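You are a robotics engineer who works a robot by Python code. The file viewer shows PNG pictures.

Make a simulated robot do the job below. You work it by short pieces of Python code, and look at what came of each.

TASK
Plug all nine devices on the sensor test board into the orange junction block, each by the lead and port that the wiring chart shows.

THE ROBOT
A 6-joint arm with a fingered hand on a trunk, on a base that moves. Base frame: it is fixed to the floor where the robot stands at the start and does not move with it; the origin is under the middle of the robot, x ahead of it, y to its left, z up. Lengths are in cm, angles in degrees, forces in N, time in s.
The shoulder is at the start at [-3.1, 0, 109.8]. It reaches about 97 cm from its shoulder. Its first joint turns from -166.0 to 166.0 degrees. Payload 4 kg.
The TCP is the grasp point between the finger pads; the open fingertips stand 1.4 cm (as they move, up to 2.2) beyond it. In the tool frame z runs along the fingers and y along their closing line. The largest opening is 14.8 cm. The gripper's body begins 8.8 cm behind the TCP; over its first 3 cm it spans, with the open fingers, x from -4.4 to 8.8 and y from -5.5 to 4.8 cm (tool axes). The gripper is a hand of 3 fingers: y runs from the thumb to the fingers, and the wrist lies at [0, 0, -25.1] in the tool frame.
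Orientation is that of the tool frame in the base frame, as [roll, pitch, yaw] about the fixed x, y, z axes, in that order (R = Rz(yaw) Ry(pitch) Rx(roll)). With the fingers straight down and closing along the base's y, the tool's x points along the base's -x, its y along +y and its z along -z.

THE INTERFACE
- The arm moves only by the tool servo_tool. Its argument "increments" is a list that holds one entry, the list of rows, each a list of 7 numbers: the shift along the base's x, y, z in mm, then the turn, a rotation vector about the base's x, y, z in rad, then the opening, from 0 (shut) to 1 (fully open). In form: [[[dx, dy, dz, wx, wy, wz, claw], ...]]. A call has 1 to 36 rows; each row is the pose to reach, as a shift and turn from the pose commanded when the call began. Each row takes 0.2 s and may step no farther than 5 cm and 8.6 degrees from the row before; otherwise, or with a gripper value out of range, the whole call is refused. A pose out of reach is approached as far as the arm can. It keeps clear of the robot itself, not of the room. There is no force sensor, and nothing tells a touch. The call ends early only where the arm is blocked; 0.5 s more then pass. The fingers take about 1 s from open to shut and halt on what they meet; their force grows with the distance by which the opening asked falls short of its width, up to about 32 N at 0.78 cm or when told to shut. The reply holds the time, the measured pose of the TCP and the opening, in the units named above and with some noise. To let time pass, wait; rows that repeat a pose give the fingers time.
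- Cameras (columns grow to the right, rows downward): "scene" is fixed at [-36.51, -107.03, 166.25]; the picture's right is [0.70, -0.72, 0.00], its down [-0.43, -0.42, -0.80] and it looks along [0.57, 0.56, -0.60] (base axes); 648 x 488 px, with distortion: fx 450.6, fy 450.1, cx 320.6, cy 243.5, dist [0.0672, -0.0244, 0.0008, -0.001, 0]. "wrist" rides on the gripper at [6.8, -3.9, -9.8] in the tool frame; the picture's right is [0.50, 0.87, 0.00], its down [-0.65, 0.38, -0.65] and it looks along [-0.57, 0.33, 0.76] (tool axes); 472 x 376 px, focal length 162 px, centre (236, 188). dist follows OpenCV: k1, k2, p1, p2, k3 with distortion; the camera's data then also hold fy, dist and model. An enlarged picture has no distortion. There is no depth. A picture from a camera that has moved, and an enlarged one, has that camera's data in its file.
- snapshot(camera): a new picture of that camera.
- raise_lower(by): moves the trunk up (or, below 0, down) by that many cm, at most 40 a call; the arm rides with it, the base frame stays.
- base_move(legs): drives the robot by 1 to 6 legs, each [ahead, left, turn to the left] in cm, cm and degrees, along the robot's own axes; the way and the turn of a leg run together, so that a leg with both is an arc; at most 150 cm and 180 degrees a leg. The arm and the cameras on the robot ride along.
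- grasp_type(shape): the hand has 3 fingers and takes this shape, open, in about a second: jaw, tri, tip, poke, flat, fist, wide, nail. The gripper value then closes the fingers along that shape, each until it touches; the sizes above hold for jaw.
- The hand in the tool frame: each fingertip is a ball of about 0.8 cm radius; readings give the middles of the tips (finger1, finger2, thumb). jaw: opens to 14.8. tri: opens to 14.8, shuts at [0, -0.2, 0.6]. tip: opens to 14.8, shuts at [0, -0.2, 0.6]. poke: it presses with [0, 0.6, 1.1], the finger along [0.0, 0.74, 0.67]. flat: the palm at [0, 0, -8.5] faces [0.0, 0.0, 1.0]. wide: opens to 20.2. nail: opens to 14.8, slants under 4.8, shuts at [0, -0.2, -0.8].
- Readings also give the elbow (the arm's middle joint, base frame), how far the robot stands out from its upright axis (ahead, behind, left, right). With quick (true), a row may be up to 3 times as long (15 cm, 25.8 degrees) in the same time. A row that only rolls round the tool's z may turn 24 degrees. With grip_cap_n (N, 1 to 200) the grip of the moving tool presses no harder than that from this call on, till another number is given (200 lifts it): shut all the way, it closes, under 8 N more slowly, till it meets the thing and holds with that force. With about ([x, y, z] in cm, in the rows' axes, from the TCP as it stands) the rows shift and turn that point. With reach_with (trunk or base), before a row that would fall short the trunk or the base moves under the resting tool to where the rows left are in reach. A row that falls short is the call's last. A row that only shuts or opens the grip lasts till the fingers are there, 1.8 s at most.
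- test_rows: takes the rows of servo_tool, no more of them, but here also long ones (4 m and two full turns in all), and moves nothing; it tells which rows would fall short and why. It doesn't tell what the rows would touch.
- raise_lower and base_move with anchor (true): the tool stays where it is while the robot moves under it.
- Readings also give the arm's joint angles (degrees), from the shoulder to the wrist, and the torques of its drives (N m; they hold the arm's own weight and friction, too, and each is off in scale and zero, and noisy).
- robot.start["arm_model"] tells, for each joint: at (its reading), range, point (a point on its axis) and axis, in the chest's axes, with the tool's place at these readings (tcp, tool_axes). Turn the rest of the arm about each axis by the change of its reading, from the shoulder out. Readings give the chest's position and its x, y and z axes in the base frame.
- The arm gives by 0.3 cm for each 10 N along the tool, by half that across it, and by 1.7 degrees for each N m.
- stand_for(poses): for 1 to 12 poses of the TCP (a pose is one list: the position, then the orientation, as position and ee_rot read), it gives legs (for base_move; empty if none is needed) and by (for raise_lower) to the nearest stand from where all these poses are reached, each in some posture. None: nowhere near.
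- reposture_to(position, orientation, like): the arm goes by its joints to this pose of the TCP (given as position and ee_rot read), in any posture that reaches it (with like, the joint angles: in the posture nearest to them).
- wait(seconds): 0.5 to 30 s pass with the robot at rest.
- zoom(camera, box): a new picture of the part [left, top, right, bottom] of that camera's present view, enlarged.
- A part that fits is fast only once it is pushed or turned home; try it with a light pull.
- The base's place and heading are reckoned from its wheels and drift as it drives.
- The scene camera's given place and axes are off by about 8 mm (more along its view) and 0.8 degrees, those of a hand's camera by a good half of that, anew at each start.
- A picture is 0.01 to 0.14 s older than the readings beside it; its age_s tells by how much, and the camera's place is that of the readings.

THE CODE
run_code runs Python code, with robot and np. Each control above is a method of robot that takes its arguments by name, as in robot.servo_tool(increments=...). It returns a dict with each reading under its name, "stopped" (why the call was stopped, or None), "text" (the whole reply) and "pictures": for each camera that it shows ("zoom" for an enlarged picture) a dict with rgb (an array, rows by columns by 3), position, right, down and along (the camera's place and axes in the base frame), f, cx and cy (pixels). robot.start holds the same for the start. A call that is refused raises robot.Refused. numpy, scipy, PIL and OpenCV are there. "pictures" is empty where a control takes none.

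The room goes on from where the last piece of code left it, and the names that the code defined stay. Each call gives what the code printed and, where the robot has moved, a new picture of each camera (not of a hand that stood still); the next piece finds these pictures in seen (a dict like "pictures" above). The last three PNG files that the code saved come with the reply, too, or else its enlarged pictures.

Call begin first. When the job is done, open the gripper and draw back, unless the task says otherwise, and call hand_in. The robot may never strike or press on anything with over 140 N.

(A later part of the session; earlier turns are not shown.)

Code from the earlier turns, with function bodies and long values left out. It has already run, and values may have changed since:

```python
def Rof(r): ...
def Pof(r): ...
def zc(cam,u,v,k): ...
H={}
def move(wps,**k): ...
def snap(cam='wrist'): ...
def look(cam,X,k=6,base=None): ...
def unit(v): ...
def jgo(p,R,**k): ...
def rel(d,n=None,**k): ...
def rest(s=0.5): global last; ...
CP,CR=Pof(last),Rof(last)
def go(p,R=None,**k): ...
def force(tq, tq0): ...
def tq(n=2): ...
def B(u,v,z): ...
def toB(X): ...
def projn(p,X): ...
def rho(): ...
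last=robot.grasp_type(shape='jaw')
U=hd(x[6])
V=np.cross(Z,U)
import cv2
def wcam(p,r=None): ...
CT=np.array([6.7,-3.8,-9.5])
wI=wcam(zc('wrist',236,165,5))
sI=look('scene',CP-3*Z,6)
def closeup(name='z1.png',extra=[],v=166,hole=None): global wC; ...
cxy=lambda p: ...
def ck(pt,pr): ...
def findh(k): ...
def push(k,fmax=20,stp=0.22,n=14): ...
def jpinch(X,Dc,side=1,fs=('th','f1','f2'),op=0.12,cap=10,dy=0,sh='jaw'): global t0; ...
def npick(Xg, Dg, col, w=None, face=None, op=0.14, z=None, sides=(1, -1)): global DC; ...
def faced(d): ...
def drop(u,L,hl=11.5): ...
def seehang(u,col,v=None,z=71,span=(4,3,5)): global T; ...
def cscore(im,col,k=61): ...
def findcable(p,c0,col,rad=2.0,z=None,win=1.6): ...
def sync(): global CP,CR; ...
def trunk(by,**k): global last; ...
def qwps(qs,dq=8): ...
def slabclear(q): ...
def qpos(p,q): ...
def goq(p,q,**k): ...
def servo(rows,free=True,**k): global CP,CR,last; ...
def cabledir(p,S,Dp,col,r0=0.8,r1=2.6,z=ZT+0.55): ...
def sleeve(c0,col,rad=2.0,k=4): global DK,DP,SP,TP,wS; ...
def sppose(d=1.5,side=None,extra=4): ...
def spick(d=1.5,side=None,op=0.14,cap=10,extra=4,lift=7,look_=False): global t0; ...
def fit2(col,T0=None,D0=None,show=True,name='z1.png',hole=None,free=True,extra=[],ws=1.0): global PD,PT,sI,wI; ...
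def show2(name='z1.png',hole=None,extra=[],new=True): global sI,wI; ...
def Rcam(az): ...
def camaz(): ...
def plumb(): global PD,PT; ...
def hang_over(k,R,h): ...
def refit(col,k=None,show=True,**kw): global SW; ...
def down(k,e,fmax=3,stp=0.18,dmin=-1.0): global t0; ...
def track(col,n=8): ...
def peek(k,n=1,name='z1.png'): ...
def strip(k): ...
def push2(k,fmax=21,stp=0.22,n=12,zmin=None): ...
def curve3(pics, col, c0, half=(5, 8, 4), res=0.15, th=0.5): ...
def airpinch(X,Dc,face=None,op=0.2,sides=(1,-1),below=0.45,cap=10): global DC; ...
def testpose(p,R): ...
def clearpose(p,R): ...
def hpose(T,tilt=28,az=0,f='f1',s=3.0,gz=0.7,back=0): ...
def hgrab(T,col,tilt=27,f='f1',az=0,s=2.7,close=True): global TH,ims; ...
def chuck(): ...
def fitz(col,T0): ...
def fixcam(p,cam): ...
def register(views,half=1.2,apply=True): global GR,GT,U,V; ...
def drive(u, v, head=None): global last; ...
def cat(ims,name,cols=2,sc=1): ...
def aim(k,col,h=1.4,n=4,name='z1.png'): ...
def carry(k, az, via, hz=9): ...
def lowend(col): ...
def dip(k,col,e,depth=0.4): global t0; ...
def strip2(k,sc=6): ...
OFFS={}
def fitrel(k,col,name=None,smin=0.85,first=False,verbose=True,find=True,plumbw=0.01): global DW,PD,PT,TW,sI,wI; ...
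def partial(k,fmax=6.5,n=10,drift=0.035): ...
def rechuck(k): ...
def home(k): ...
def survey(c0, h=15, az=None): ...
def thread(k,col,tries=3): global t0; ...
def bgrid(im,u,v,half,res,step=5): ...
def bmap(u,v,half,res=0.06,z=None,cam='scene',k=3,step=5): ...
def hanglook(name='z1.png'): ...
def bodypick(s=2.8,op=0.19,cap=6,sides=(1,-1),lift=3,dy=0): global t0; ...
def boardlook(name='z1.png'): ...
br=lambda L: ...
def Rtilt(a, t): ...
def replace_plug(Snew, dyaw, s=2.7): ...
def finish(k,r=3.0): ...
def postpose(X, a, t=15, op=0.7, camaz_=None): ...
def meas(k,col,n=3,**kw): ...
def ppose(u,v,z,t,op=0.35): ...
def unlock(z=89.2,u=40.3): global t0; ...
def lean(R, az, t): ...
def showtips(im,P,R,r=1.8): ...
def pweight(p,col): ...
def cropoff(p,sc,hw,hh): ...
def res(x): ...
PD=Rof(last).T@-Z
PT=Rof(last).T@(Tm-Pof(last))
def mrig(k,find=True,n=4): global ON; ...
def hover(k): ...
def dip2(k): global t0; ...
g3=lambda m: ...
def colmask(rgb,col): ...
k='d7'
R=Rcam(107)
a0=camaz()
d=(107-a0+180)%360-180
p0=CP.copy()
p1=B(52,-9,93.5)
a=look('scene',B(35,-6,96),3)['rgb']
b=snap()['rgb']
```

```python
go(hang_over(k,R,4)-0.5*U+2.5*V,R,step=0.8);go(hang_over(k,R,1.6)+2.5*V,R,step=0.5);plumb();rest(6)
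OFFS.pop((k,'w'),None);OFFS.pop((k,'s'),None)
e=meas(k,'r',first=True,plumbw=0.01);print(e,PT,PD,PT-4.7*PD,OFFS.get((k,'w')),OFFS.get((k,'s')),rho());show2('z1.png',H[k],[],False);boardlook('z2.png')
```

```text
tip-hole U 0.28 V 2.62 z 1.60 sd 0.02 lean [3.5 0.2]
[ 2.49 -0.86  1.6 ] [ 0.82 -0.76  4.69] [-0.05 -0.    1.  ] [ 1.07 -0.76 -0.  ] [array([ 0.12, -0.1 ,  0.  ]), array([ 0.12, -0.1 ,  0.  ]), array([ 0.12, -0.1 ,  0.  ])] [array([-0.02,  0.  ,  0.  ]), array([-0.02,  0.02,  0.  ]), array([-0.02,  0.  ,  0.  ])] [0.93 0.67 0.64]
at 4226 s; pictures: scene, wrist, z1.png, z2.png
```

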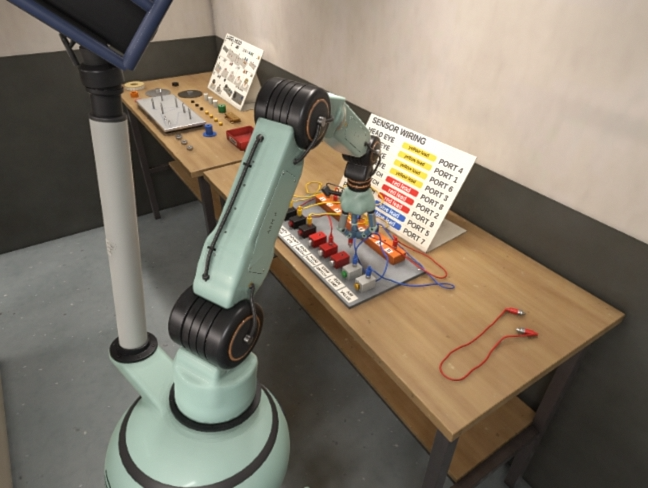

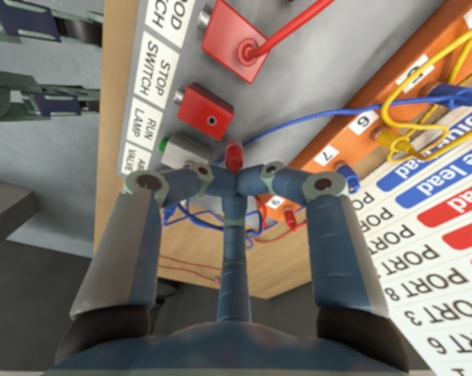

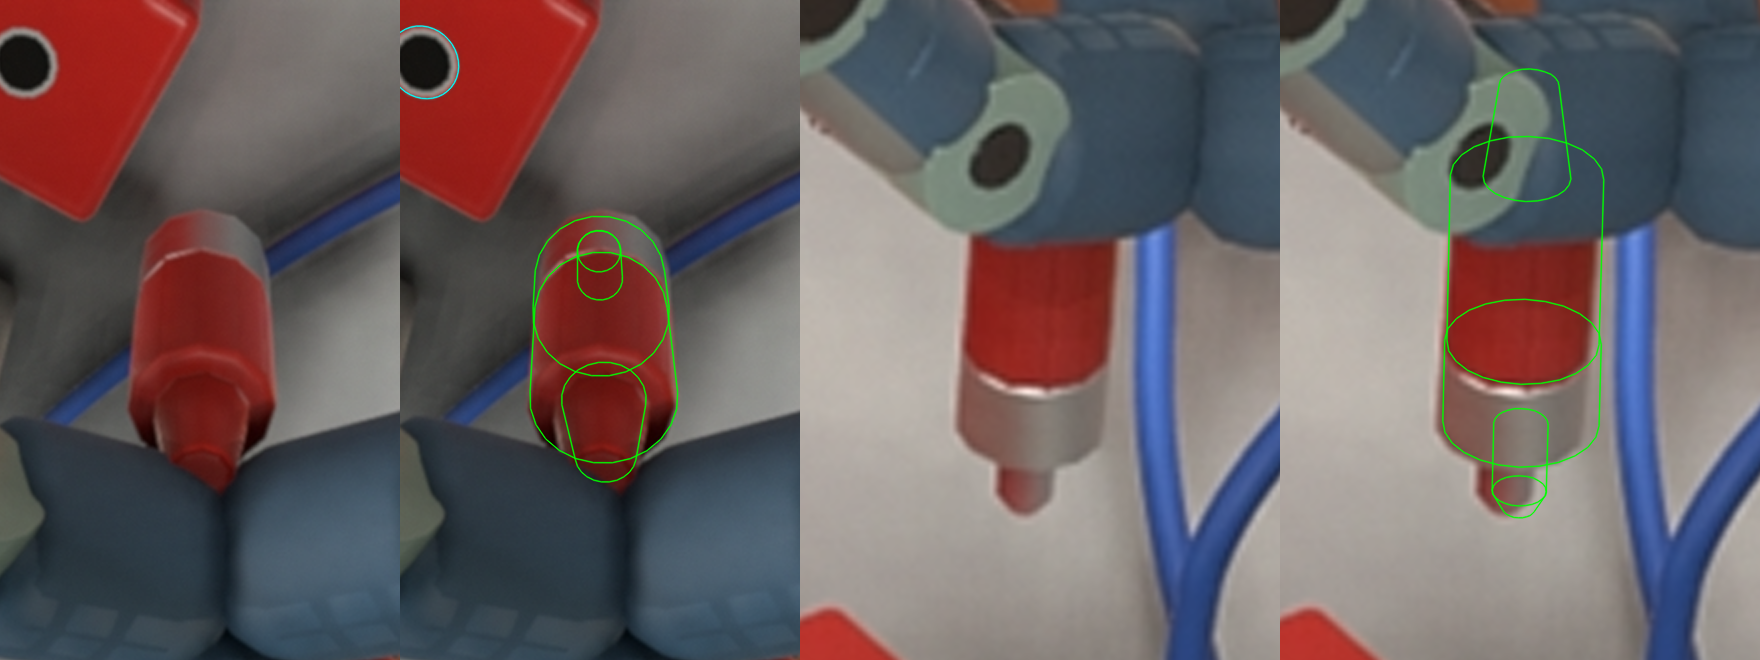

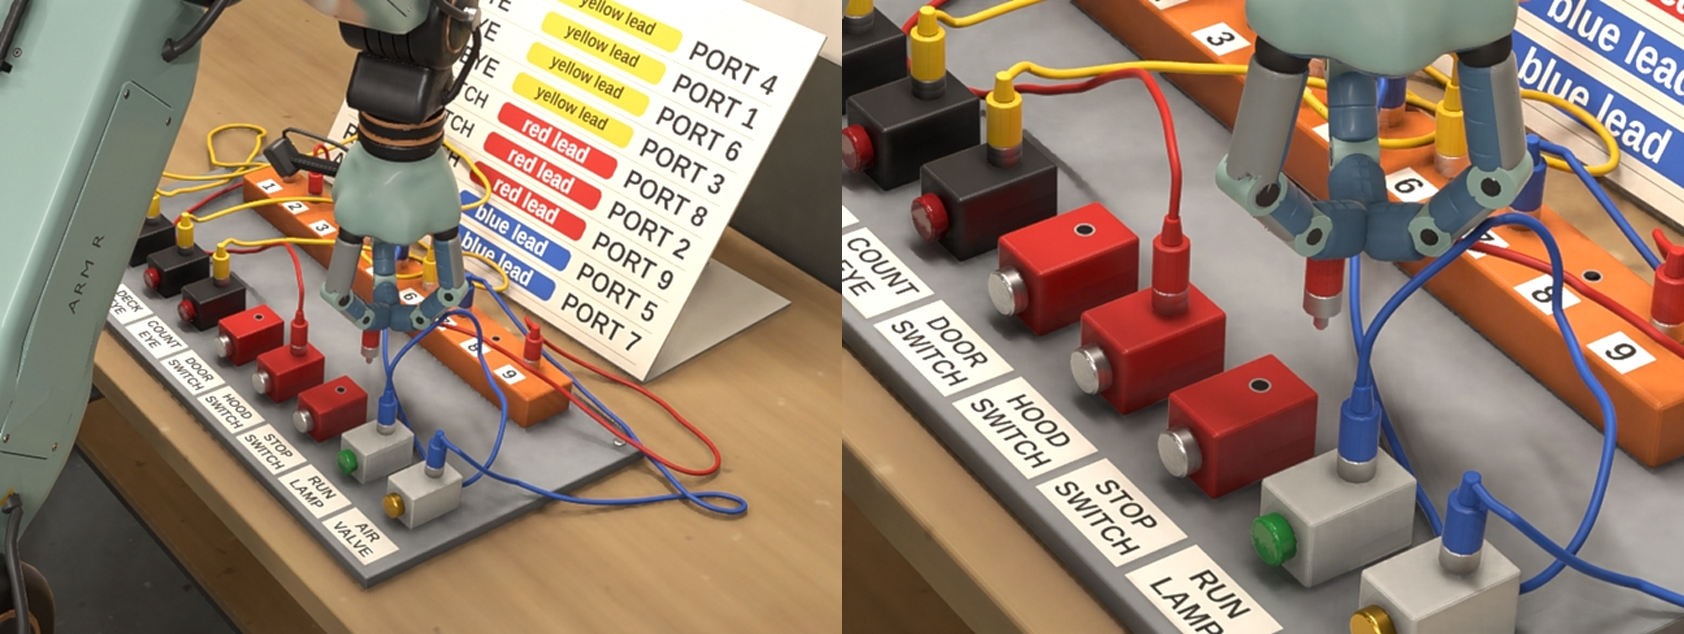

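```python
from scipy.optimize import least_squares
def ringpx(p,T,D,s,r,sc,off):
    e1=unit(np.cross(D,[0.3,0.8,0.52]));e2=np.cross(D,e1);t=np.linspace(0,2*np.pi,48)[:,None];q=(projn(p,T-s*D+r*(np.cos(t)*e1+np.sin(t)*e2))+.5)*sc-.5-off
    return (q[:,0].min()+q[:,0].max())/2,q[:,1].min(),q[:,1].max()
def mfit(W,S,pw=3.0):
    # W: (s,r,x,ytop) in the wrist crop; S: (s,r,x,ybottom) in the scene crop (x with the 800 of the sheet)
    global PT,PD
    ow,os_=cropoff(wI,2,200,330),cropoff(sI,5,240,330);P,R=Pof(last),Rof(last)
    def un(x): return P+R@x[:3],unit(np.r_[x[3:5],-1])
    def f(x):
        T,D=un(x);r=[]
        for s,rad,xx,yy in W: a=ringpx(wI,T,D,s,rad,2,ow);r+=[a[0]-xx]+([a[1]-yy] if yy else [])
        for s,rad,xx,yy in S: a=ringpx(sI,T,D,s,rad,5,os_);r+=[a[0]-(xx-800)]+([a[2]-yy] if yy else [])
        return np.r_[r,pw*np.degrees(x[3:5])/3]
    o=least_squares(f,np.r_[PT,0,0],diff_step=None,x_scale=[1,1,1,.2,.2]);T,D=un(o.x);PT=o.x[:3];PD=R.T@D
    print('mfit',PT,'swivel',PT-4.7*PD,'lean',np.degrees([D@U,D@V]).round(1),o.fun.round(0))
mfit([(1,.72,204,210),(1.9,.7,204,252),(3.7,.7,202.5,348),(4.7,.27,205.5,446)],[(0.05,.15,1024.5,516),(1.9,.7,1035.5,390),(3.3,.7,1044.5,None)])
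show2('z1.png',H[k],[],False);
```

```text
mfit [ 0.98 -0.81  4.72] swivel [ 0.92 -0.69  0.02] lean [-0.6 -1.5] [-3. -2. -2. -2. -0. -5. -2. -1. -1. -2.  4. -3.  8. -1.  1.]
at 4226 s; pictures: z1.png
```

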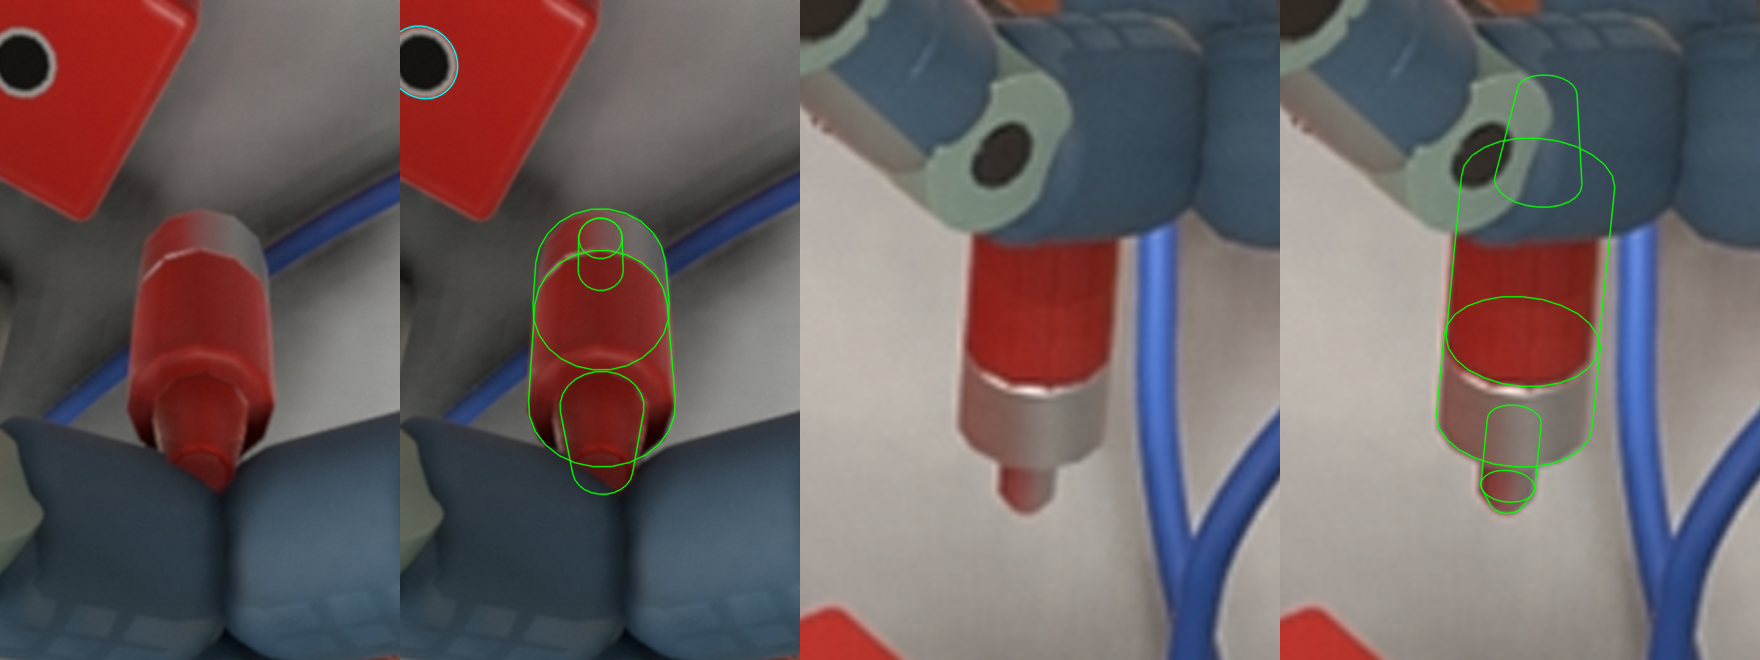

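```python
O0=np.mean(OFFS[(k,'w')],0);PT0=PT.copy();ON=O0.copy();e=Pof(last)+Rof(last)@PT0-H[k];rel([-e[0],-e[1],1.6-e[2]],n=8,free=False);rest(3)
ims=hover(k);cat(ims,'z1.png',4,0.8);print(rho())
```

```text
tip-hole U -0.00 V -0.05 z 1.49 [ 0.06 -0.26  0.  ]
  tip-hole U 0.10 V 0.01 z 1.33 [ 0.06 -0.14  0.  ]
  tip-hole U -0.10 V 0.10 z 0.63 [ 0.06 -0.14  0.  ]
  tip-hole U 0.09 V 0.06 z 0.37 [ 0.06 -0.14  0.  ]
[0.93 0.67 0.64]
at 4257 s; pictures: scene, wrist, z1.png
```

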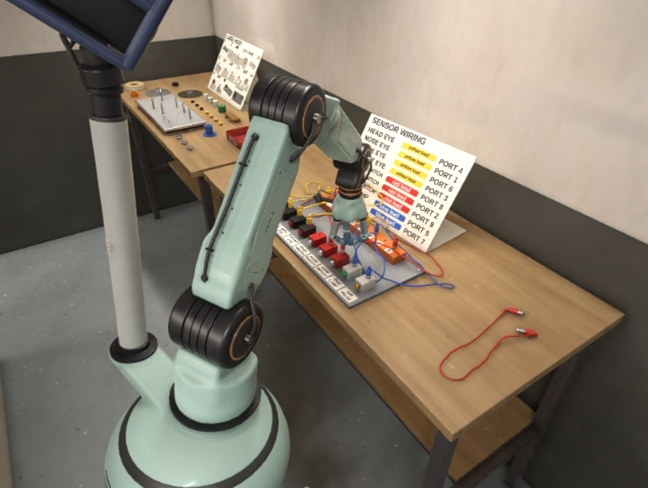

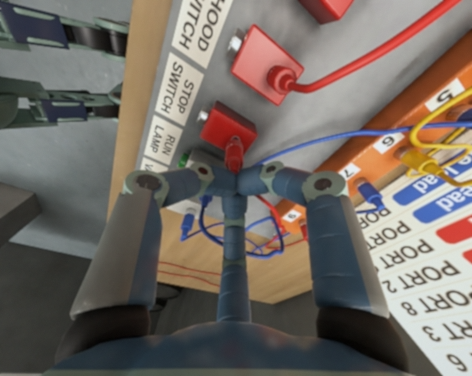

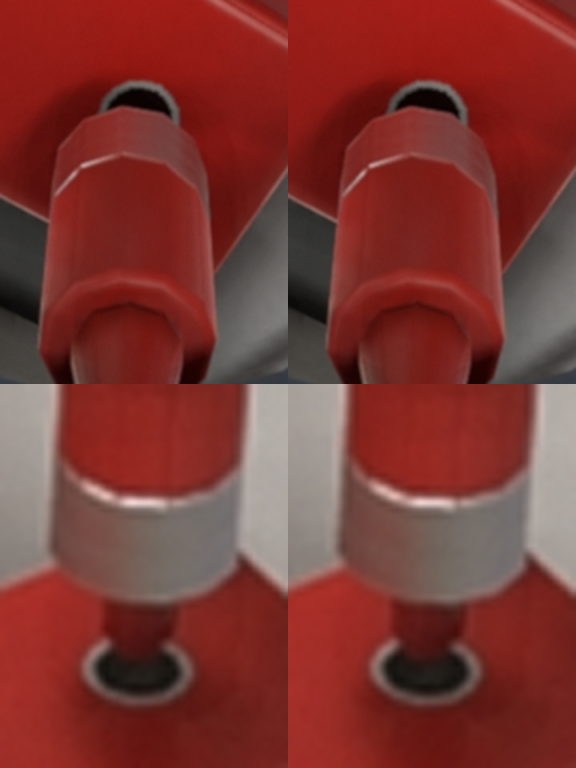

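```python
WR=unit(np.r_[(CR@np.array([0.5,0.87,0]))[:2],0]);out=unit(np.r_[(CR@CT)[:2],0])
PT0=PT0+Rof(last).T@(-0.06*WR+0.02*out);ims=dip2(k);cat(ims,'z1.png',4,0.8);print(rho())
```

```text
tip-hole U 0.10 V -0.01 z 0.37 [ 0.06 -0.14  0.  ]
  tip-hole U -0.14 V -0.08 z -0.00 [ 0.06 -0.14  0.  ]
  tip-hole U 0.15 V 0.08 z 0.29 [ 0.06 -0.14  0.  ]
  tip-hole U -0.01 V -0.05 z 0.08 [ 0.06 -0.14  0.  ]
[0.12 0.02 1.87]
  tip-hole U 0.06 V -0.05 z -0.17 [ 0.06 -0.14  0.  ]
[0.93 0.67 0.64]
at 4278 s; pictures: scene, wrist, z1.png
```

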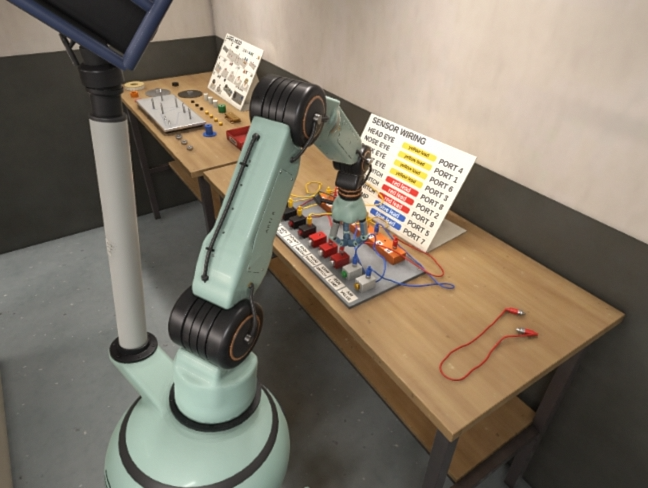

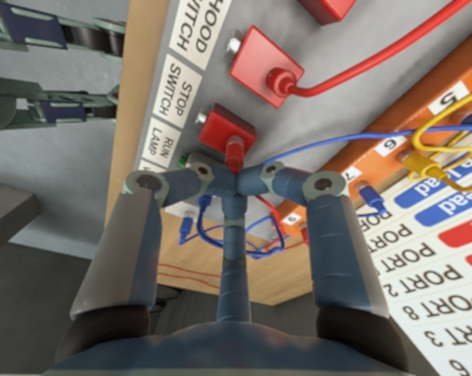

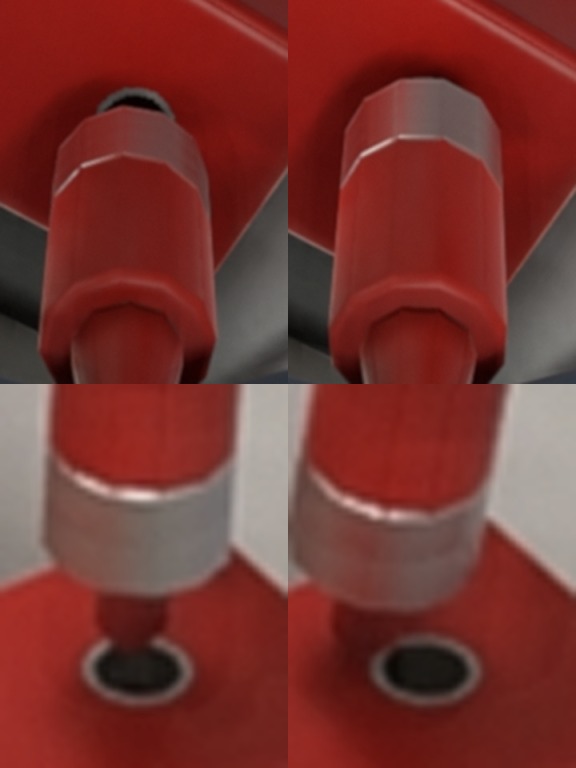

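```python
rel([0,0,1.7],n=6,free=False);rest(6);PT0=PT0+Rof(last).T@(-0.03*V)
ims=hover(k);cat(ims,'z1.png',4,0.8);print(rho())
```

```text
tip-hole U -0.10 V -0.14 z 1.46 [ 0.14 -0.28  0.  ]
  tip-hole U -0.00 V -0.04 z 1.23 [ 0.04 -0.08  0.  ]
  tip-hole U -0.06 V 0.15 z 0.67 [ 0.04 -0.08  0.  ]
  tip-hole U 0.12 V -0.01 z 0.26 [ 0.04 -0.08  0.  ]
[0.93 0.67 0.64]
at 4312 s; pictures: scene, wrist, z1.png
```

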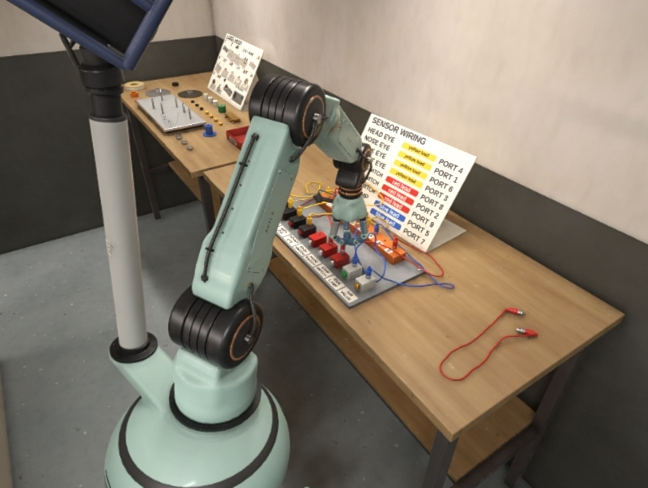

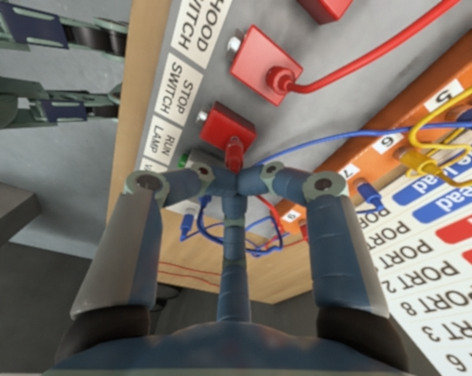

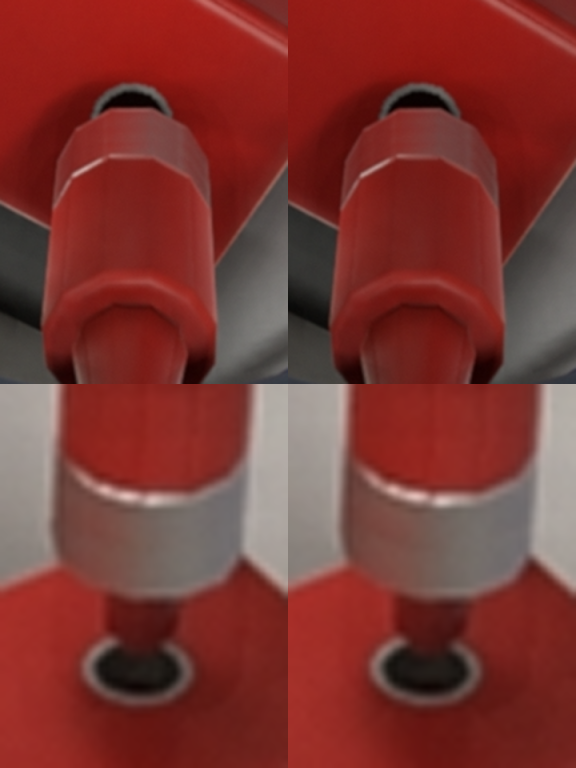

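```python
t0=tq(2);ims=[]
for i in range(3):
    rel([0,0,-0.17],n=3,free=False);rest(1);ims+=peek(k,1,None);print(Pof(last)+Rof(last)@PT0-H[k],force(tq(1),t0))
cat(ims,'z1.png',4,0.8)
```

```text
[-0.04 -0.11  0.14] [-0.15  0.16 -0.42]
[-0.01 -0.04  0.1 ] [ 0.02  0.1  -0.13]
[ 0.04 -0.06 -0.21] [-0.02  0.21  0.84]
at 4317 s; pictures: scene, wrist, z1.png
```

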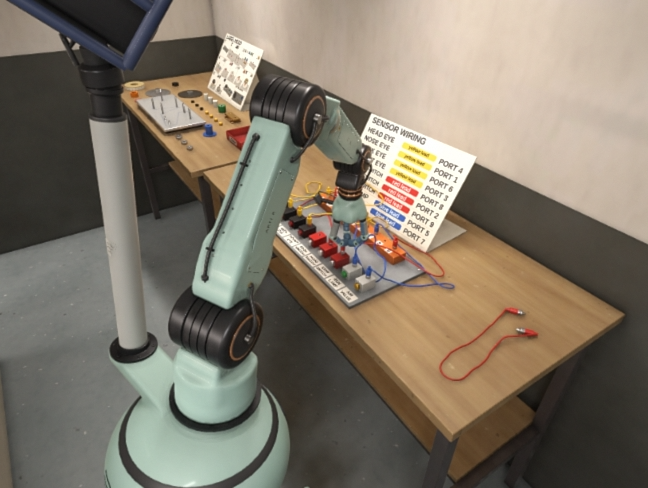

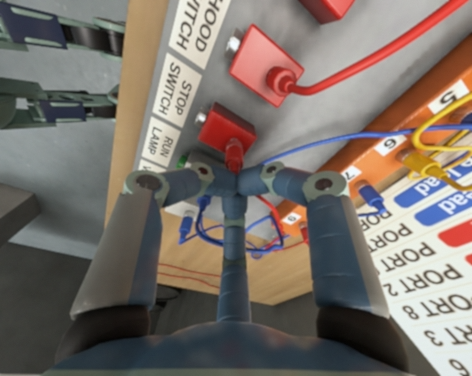

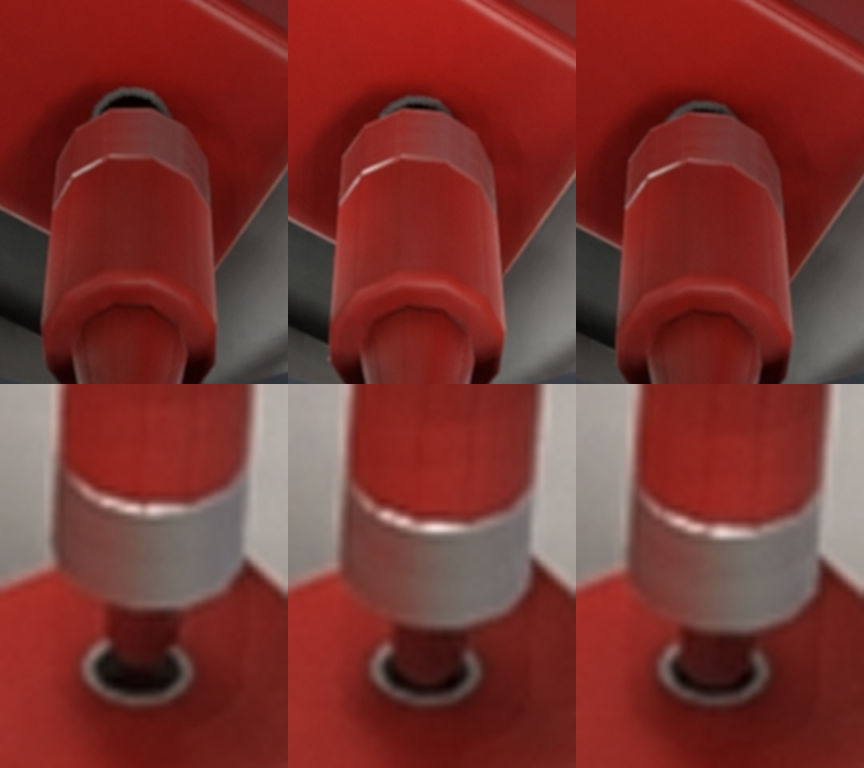

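```python
ims,F=partial(k,fmax=7.8,n=6,drift=0.015);cat(br(ims)+[cv2.resize(zc('wrist',236,170,5)['rgb'][:,120:352],(224,350))],'z1.png',8)
```

```text
partial 4.33/1.1 4.11/2.6 4.04/3.1 3.83/4.1 3.61/5.8 3.62/7.3 [0.93 0.67 0.64]
at 4324 s; pictures: scene, wrist, z1.png
```

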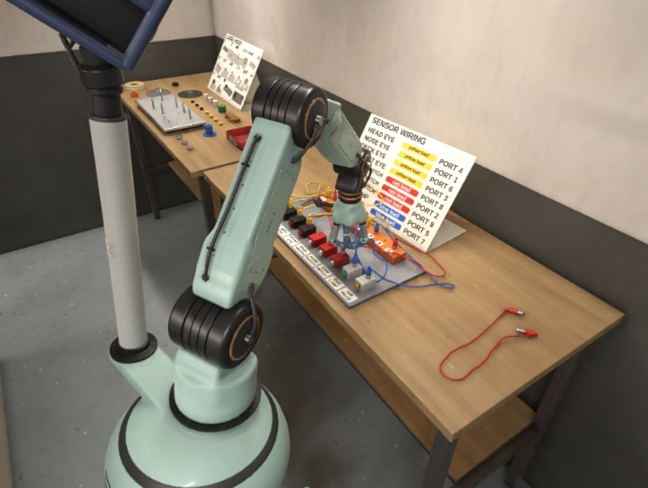

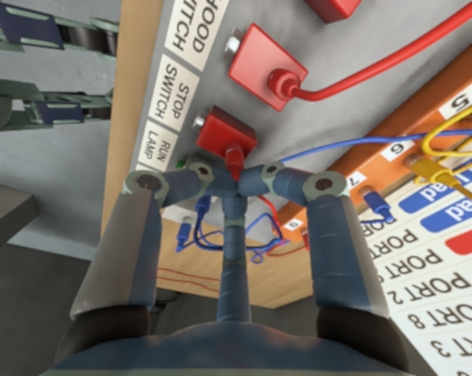

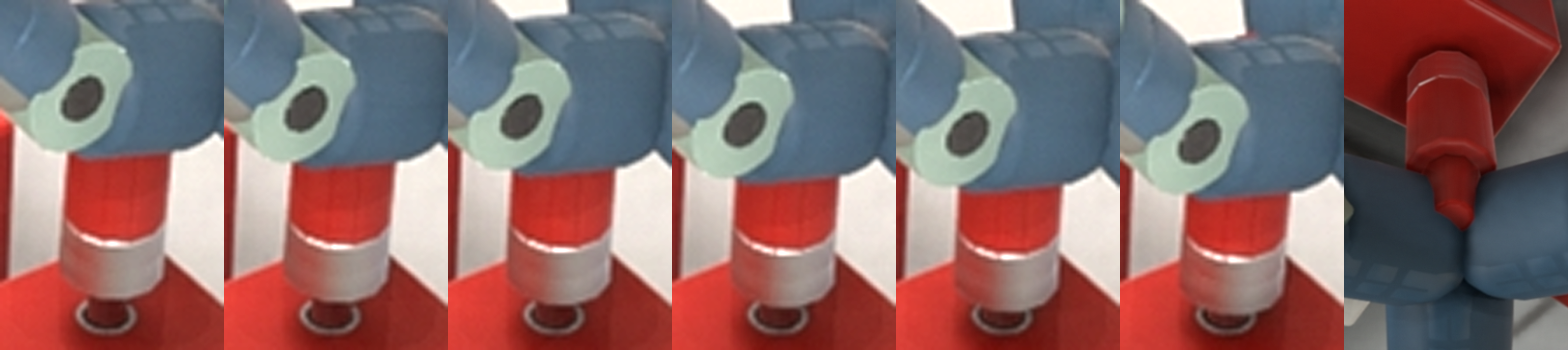

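```python
ims,F=partial(k,fmax=9.2,n=3,drift=0.035);cat(br(ims)+[cv2.resize(zc('wrist',236,170,5)['rgb'][:,120:352],(224,350))],'z1.png',8)
```

```text
partial 3.45/9.8 [0.89 0.67 0.62]
at 4325 s; pictures: scene, wrist, z1.png
```

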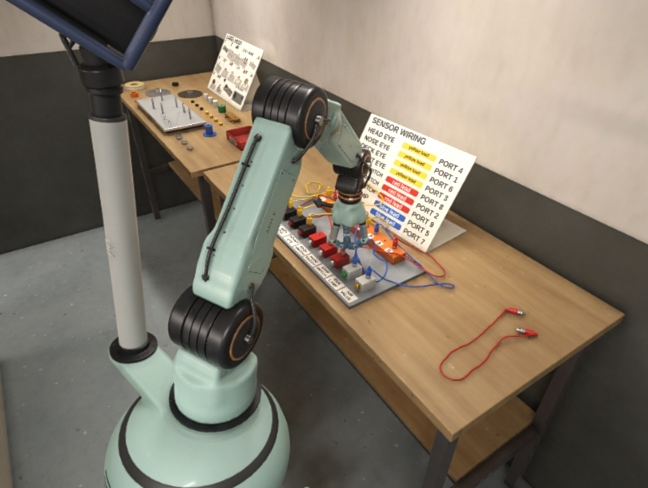

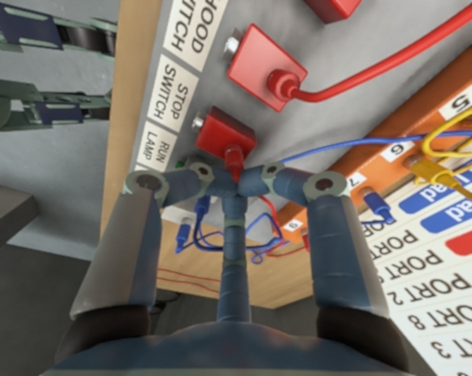

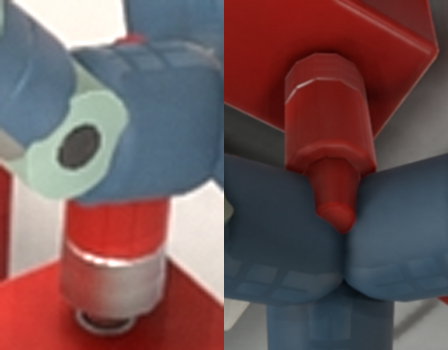

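```python
ims=[]
for i in range(2):
    rel(-0.08*WR+0.03*out,free=False);F=force(tq(2),t0);print(Pof(last)[2]-H[k][2],F);ims+=[strip(k),cv2.resize(zc('wrist',236,170,5)['rgb'][:,120:352],(224,350))]
cat(br(ims),'z1.png',8)
```

```text
3.4973653073260067 [ 1.07 -0.17  9.45]
3.397365307325998 [ 1.22 -0.43  9.58]
at 4327 s; pictures: scene, wrist, z1.png
```

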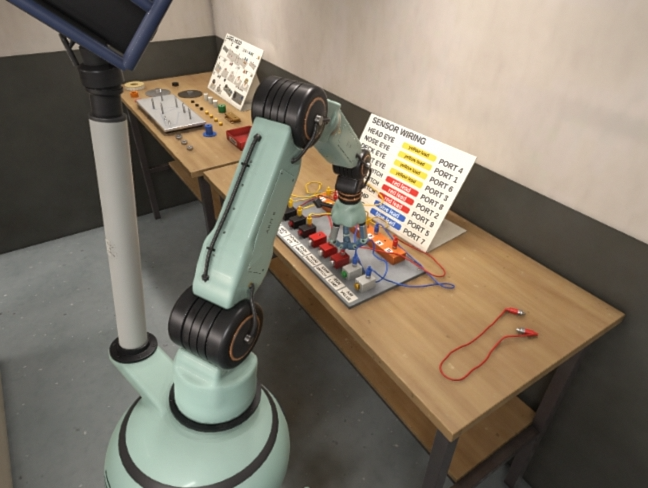

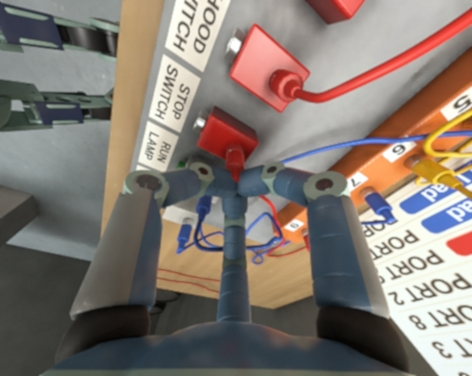

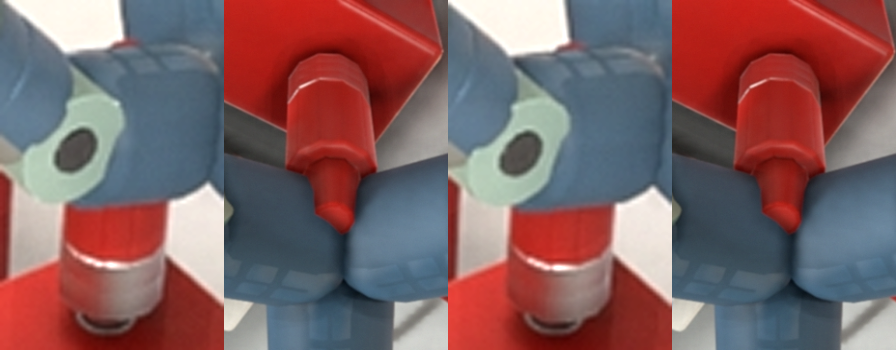

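```python
ims=rechuck(k);cat(br(ims),'z1.png',2,1.5)
```

```text
at 4331 s; pictures: scene, wrist, z1.png
```

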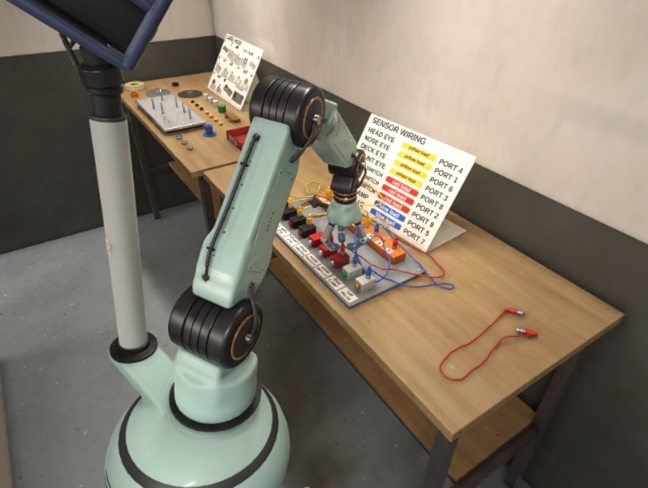

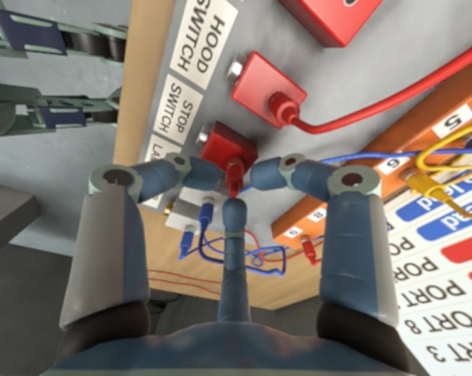

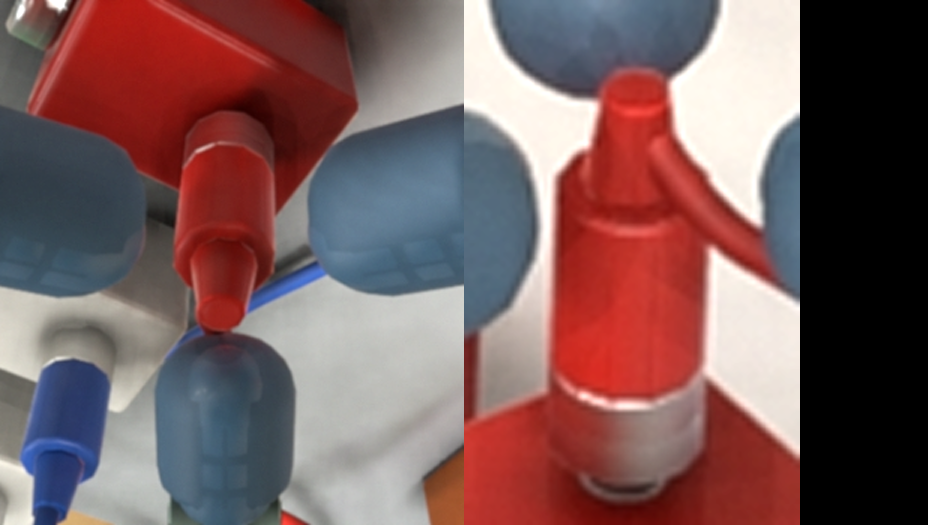

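```python
rel(-0.17*out,free=False);rest();print(finish(k,2.6))
```

```text
chuck [1.29 1.11 1.08]
push2 3.19/8.0 3.23/10.5 3.02/9.2 2.72/10.4 2.70/14.2 2.71/18.5 2.68/22.8 [-1.86  0.49 22.78] [1.21 1.13 1.23]
pull 92.71/13.4 92.74/6.3 92.85/1.2 92.86/1.8 92.94/-2.8 92.95/-5.6 FAST
DONE d7 [-0.49  0.18  0.54]
True
at 4354 s; pictures: scene, wrist, z1.png
```

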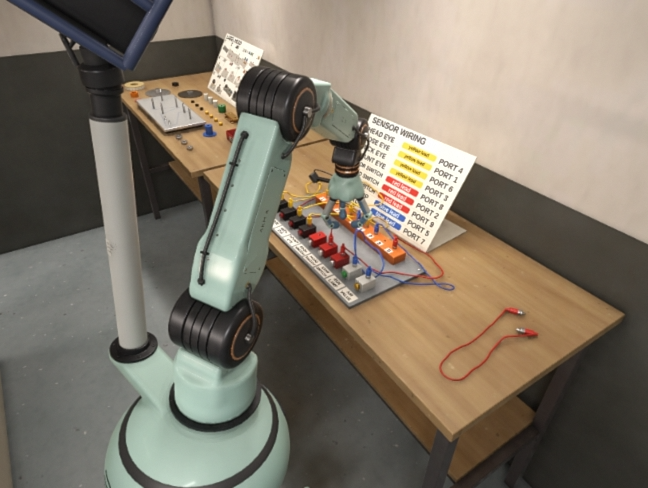

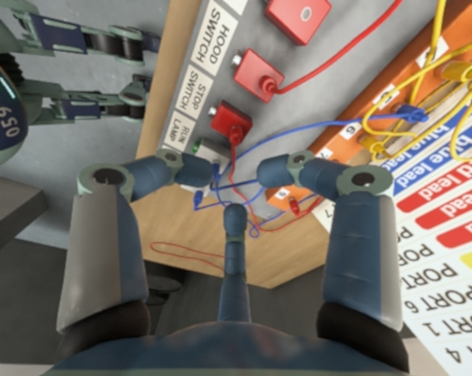

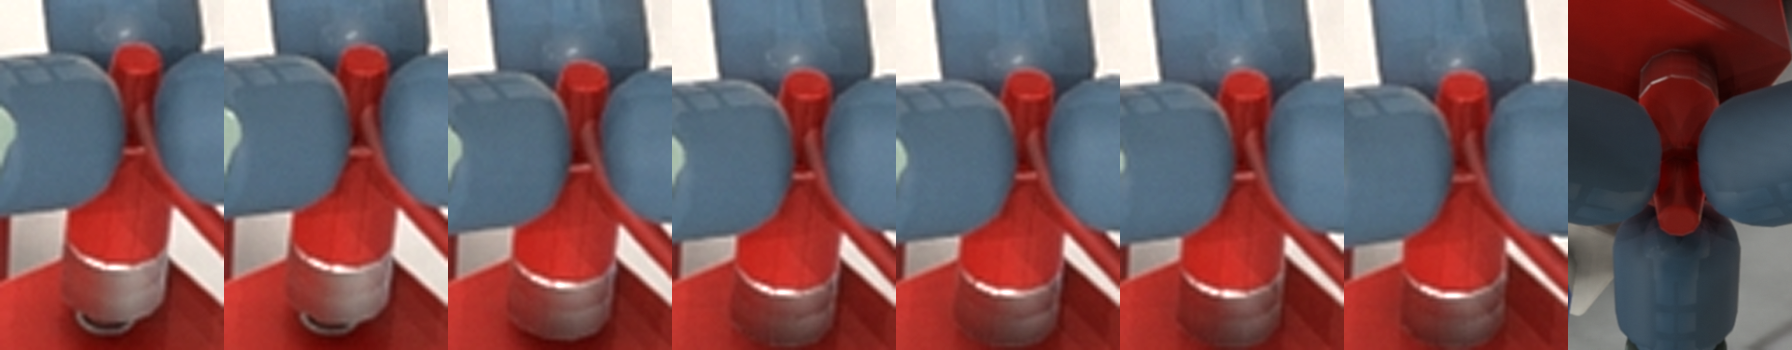

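```python
go(B(28,-14,112),step=1.5);survey(B(26,-7,0),25)
a=bmap(26,-6,17,0.04,z=90,cam='wrist')
go(B(50,-7,112),step=2.5);survey(B(66,5,0),15)
b=bmap(67,5,12,0.03,cam='wrist');cat([a,b],'z1.png',2,1.0);cat([look('scene',B(32,-5,92),3.2)['rgb']],'z2.png',1,1.6)
```

```text
at 4364 s; pictures: scene, wrist, z1.png, z2.png
```

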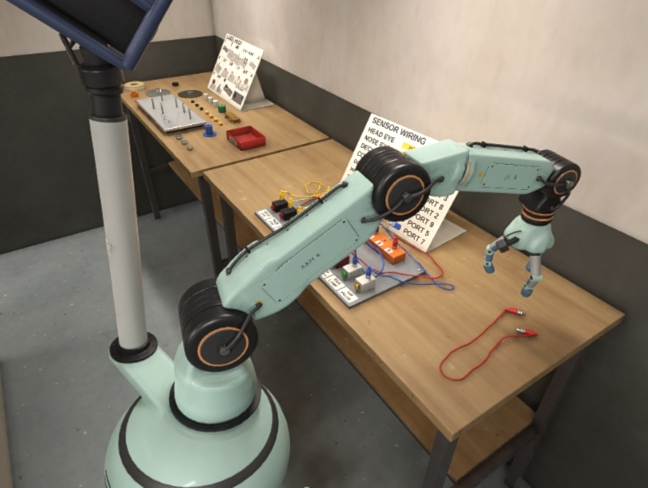

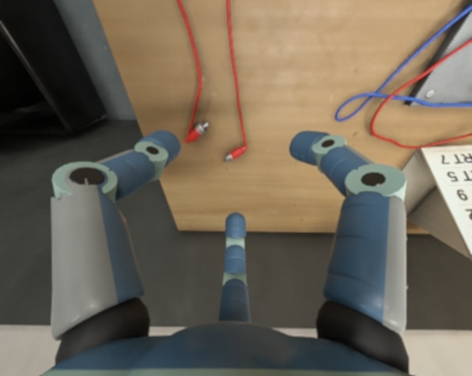

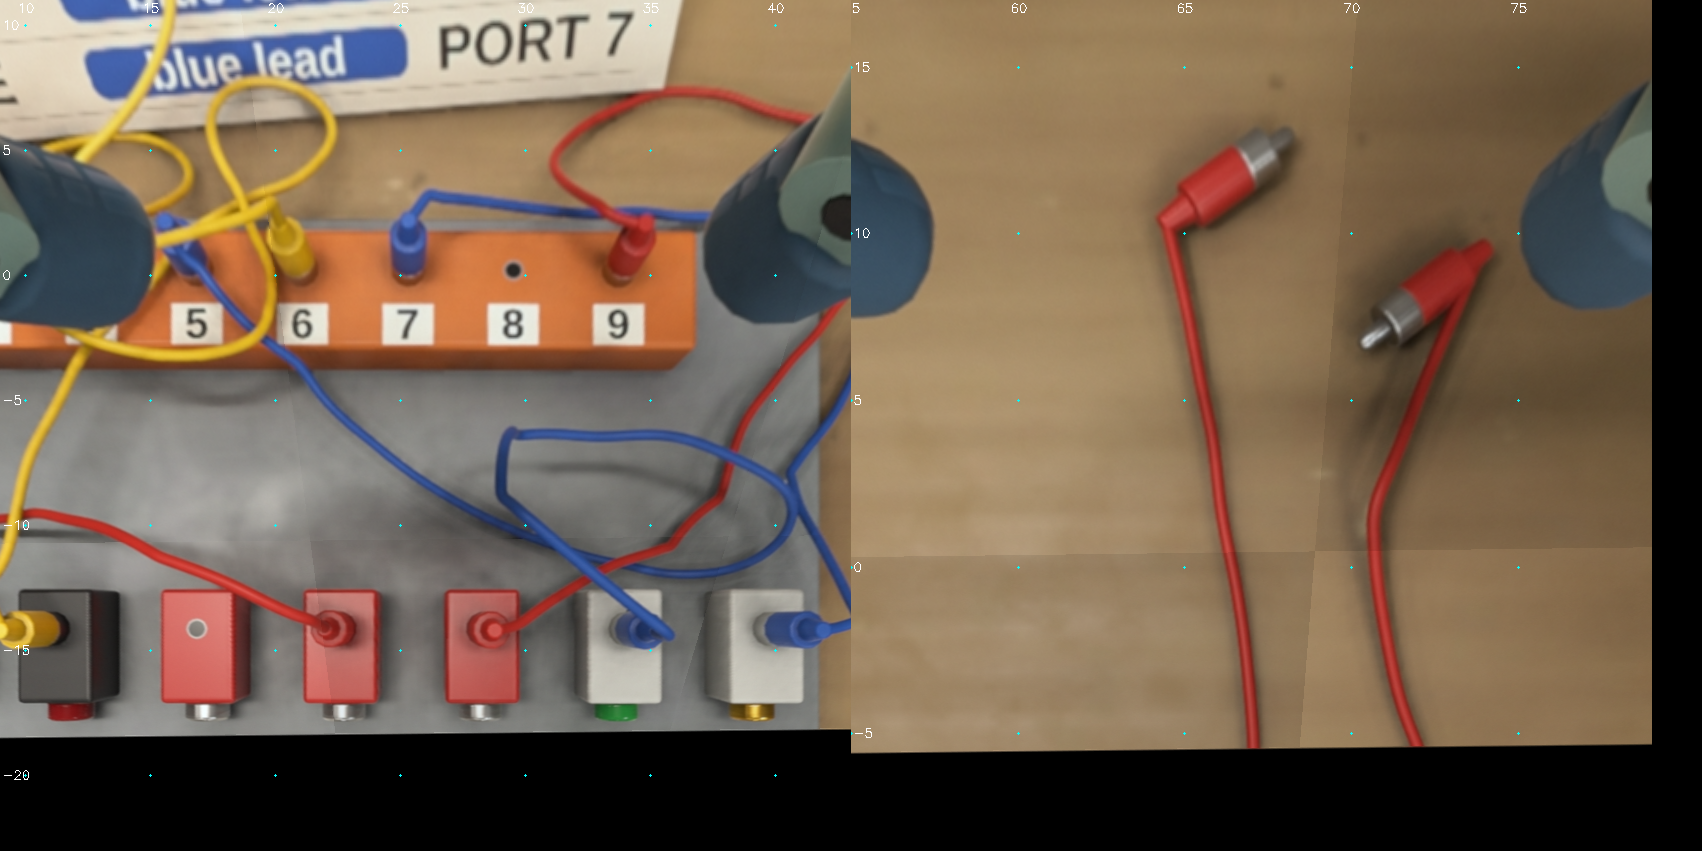

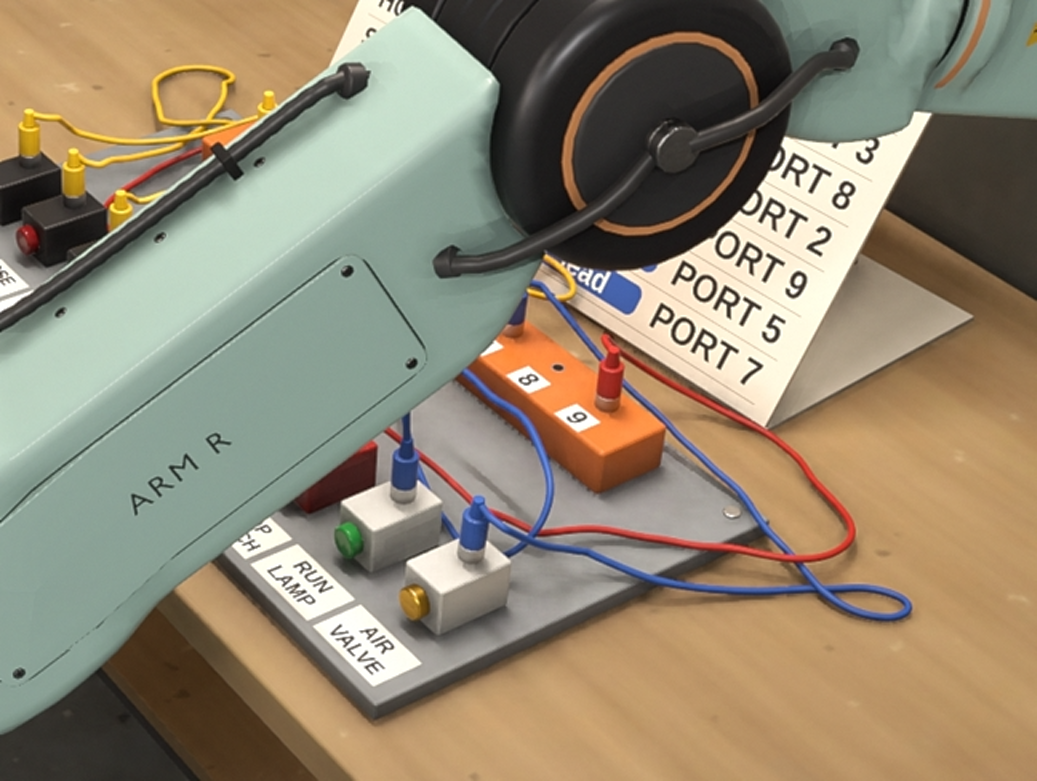

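```python
go(B(50,-10,112),step=2.5);R=Rcam(107);jgo(B(22,-14,110),R,claw=0.6);rest()
w=wcam(look('wrist',B(17,-12,95),2.2));s=look('scene',B(17,-12,95),6)
C3=curve3([w,s],'r',B(15,-10,96),half=(9,4.5,5),res=0.2);print(np.array([toB(x) for x in C3]).round(1))
cat([w['rgb'],s['rgb']],'z1.png',2,1.5)
```

```text
[[  8.7 -12.   97.2]
 [  9.4 -12.1  97.8]
 [ 10.   -9.8  91.2]
 [ 10.4 -12.1  98.5]
 [ 11.7  -9.8  92.5]
 [ 13.4 -10.1  93.7]
 [ 14.3 -10.3  94.2]
 [ 15.1 -10.4  94.5]
 [ 15.5 -10.2  93.6]
 [ 15.5  -9.6  91.7]
 [ 16.  -10.8  94.8]
 [ 16.1 -10.1  92.6]
 [ 16.1 -14.   96. ]
 [ 16.3 -10.6  94. ]
 [ 16.2  -9.8  91.3]
 [ 16.8 -14.2  96.5]
 [ 16.9 -11.3  95.4]
 [ 16.8 -10.5  93.2]
 [ 16.8 -10.2  91.9]
 [ 17.1 -11.   94.6]
 [ 17.5 -14.1  91.1]
 [ 17.4 -14.3  97. ]
 [ 17.6 -11.1  93.8]
 [ 17.5 -10.6  92.4]
 [ 17.9 -14.4  91.4]
 [ 17.8 -11.7  95.6]
 [ 18.  -11.5  94.8]
 [ 18.7 -12.1  95.9]
 [ 19.9 -14.4  98.7]
 [ 20.7 -13.4  97.2]
 [ 20.9 -14.3  98.8]
 [ 21.1 -13.6  91.5]
 [ 21.2 -13.4  92.5]
 [ 21.3 -14.   97.8]
 [ 21.5 -13.6  93.4]
 [ 21.5 -13.7  96.2]
 [ 21.7 -14.   92.1]
 [ 21.7 -13.7  94.5]
 [ 21.6 -13.2  91.3]
 [ 21.5 -14.4  98.4]
 [ 21.9 -14.2  91.2]
 [ 21.8 -14.1  96.9]
 [ 22.  -13.9  95.4]
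 [ 22.  -13.5  91.9]
 [ 22.3 -14.1  93.2]
 [ 22.5 -14.3  94.3]
 [ 22.6 -14.2  91.7]
 [ 22.6 -13.7  91.1]
 [ 22.9 -14.2  92.6]
 [ 23.  -14.4  93.3]
 [ 23.4 -14.3  91.3]
 [ 23.3 -14.4  92.1]]
at 4370 s; pictures: scene, wrist, z1.png
```

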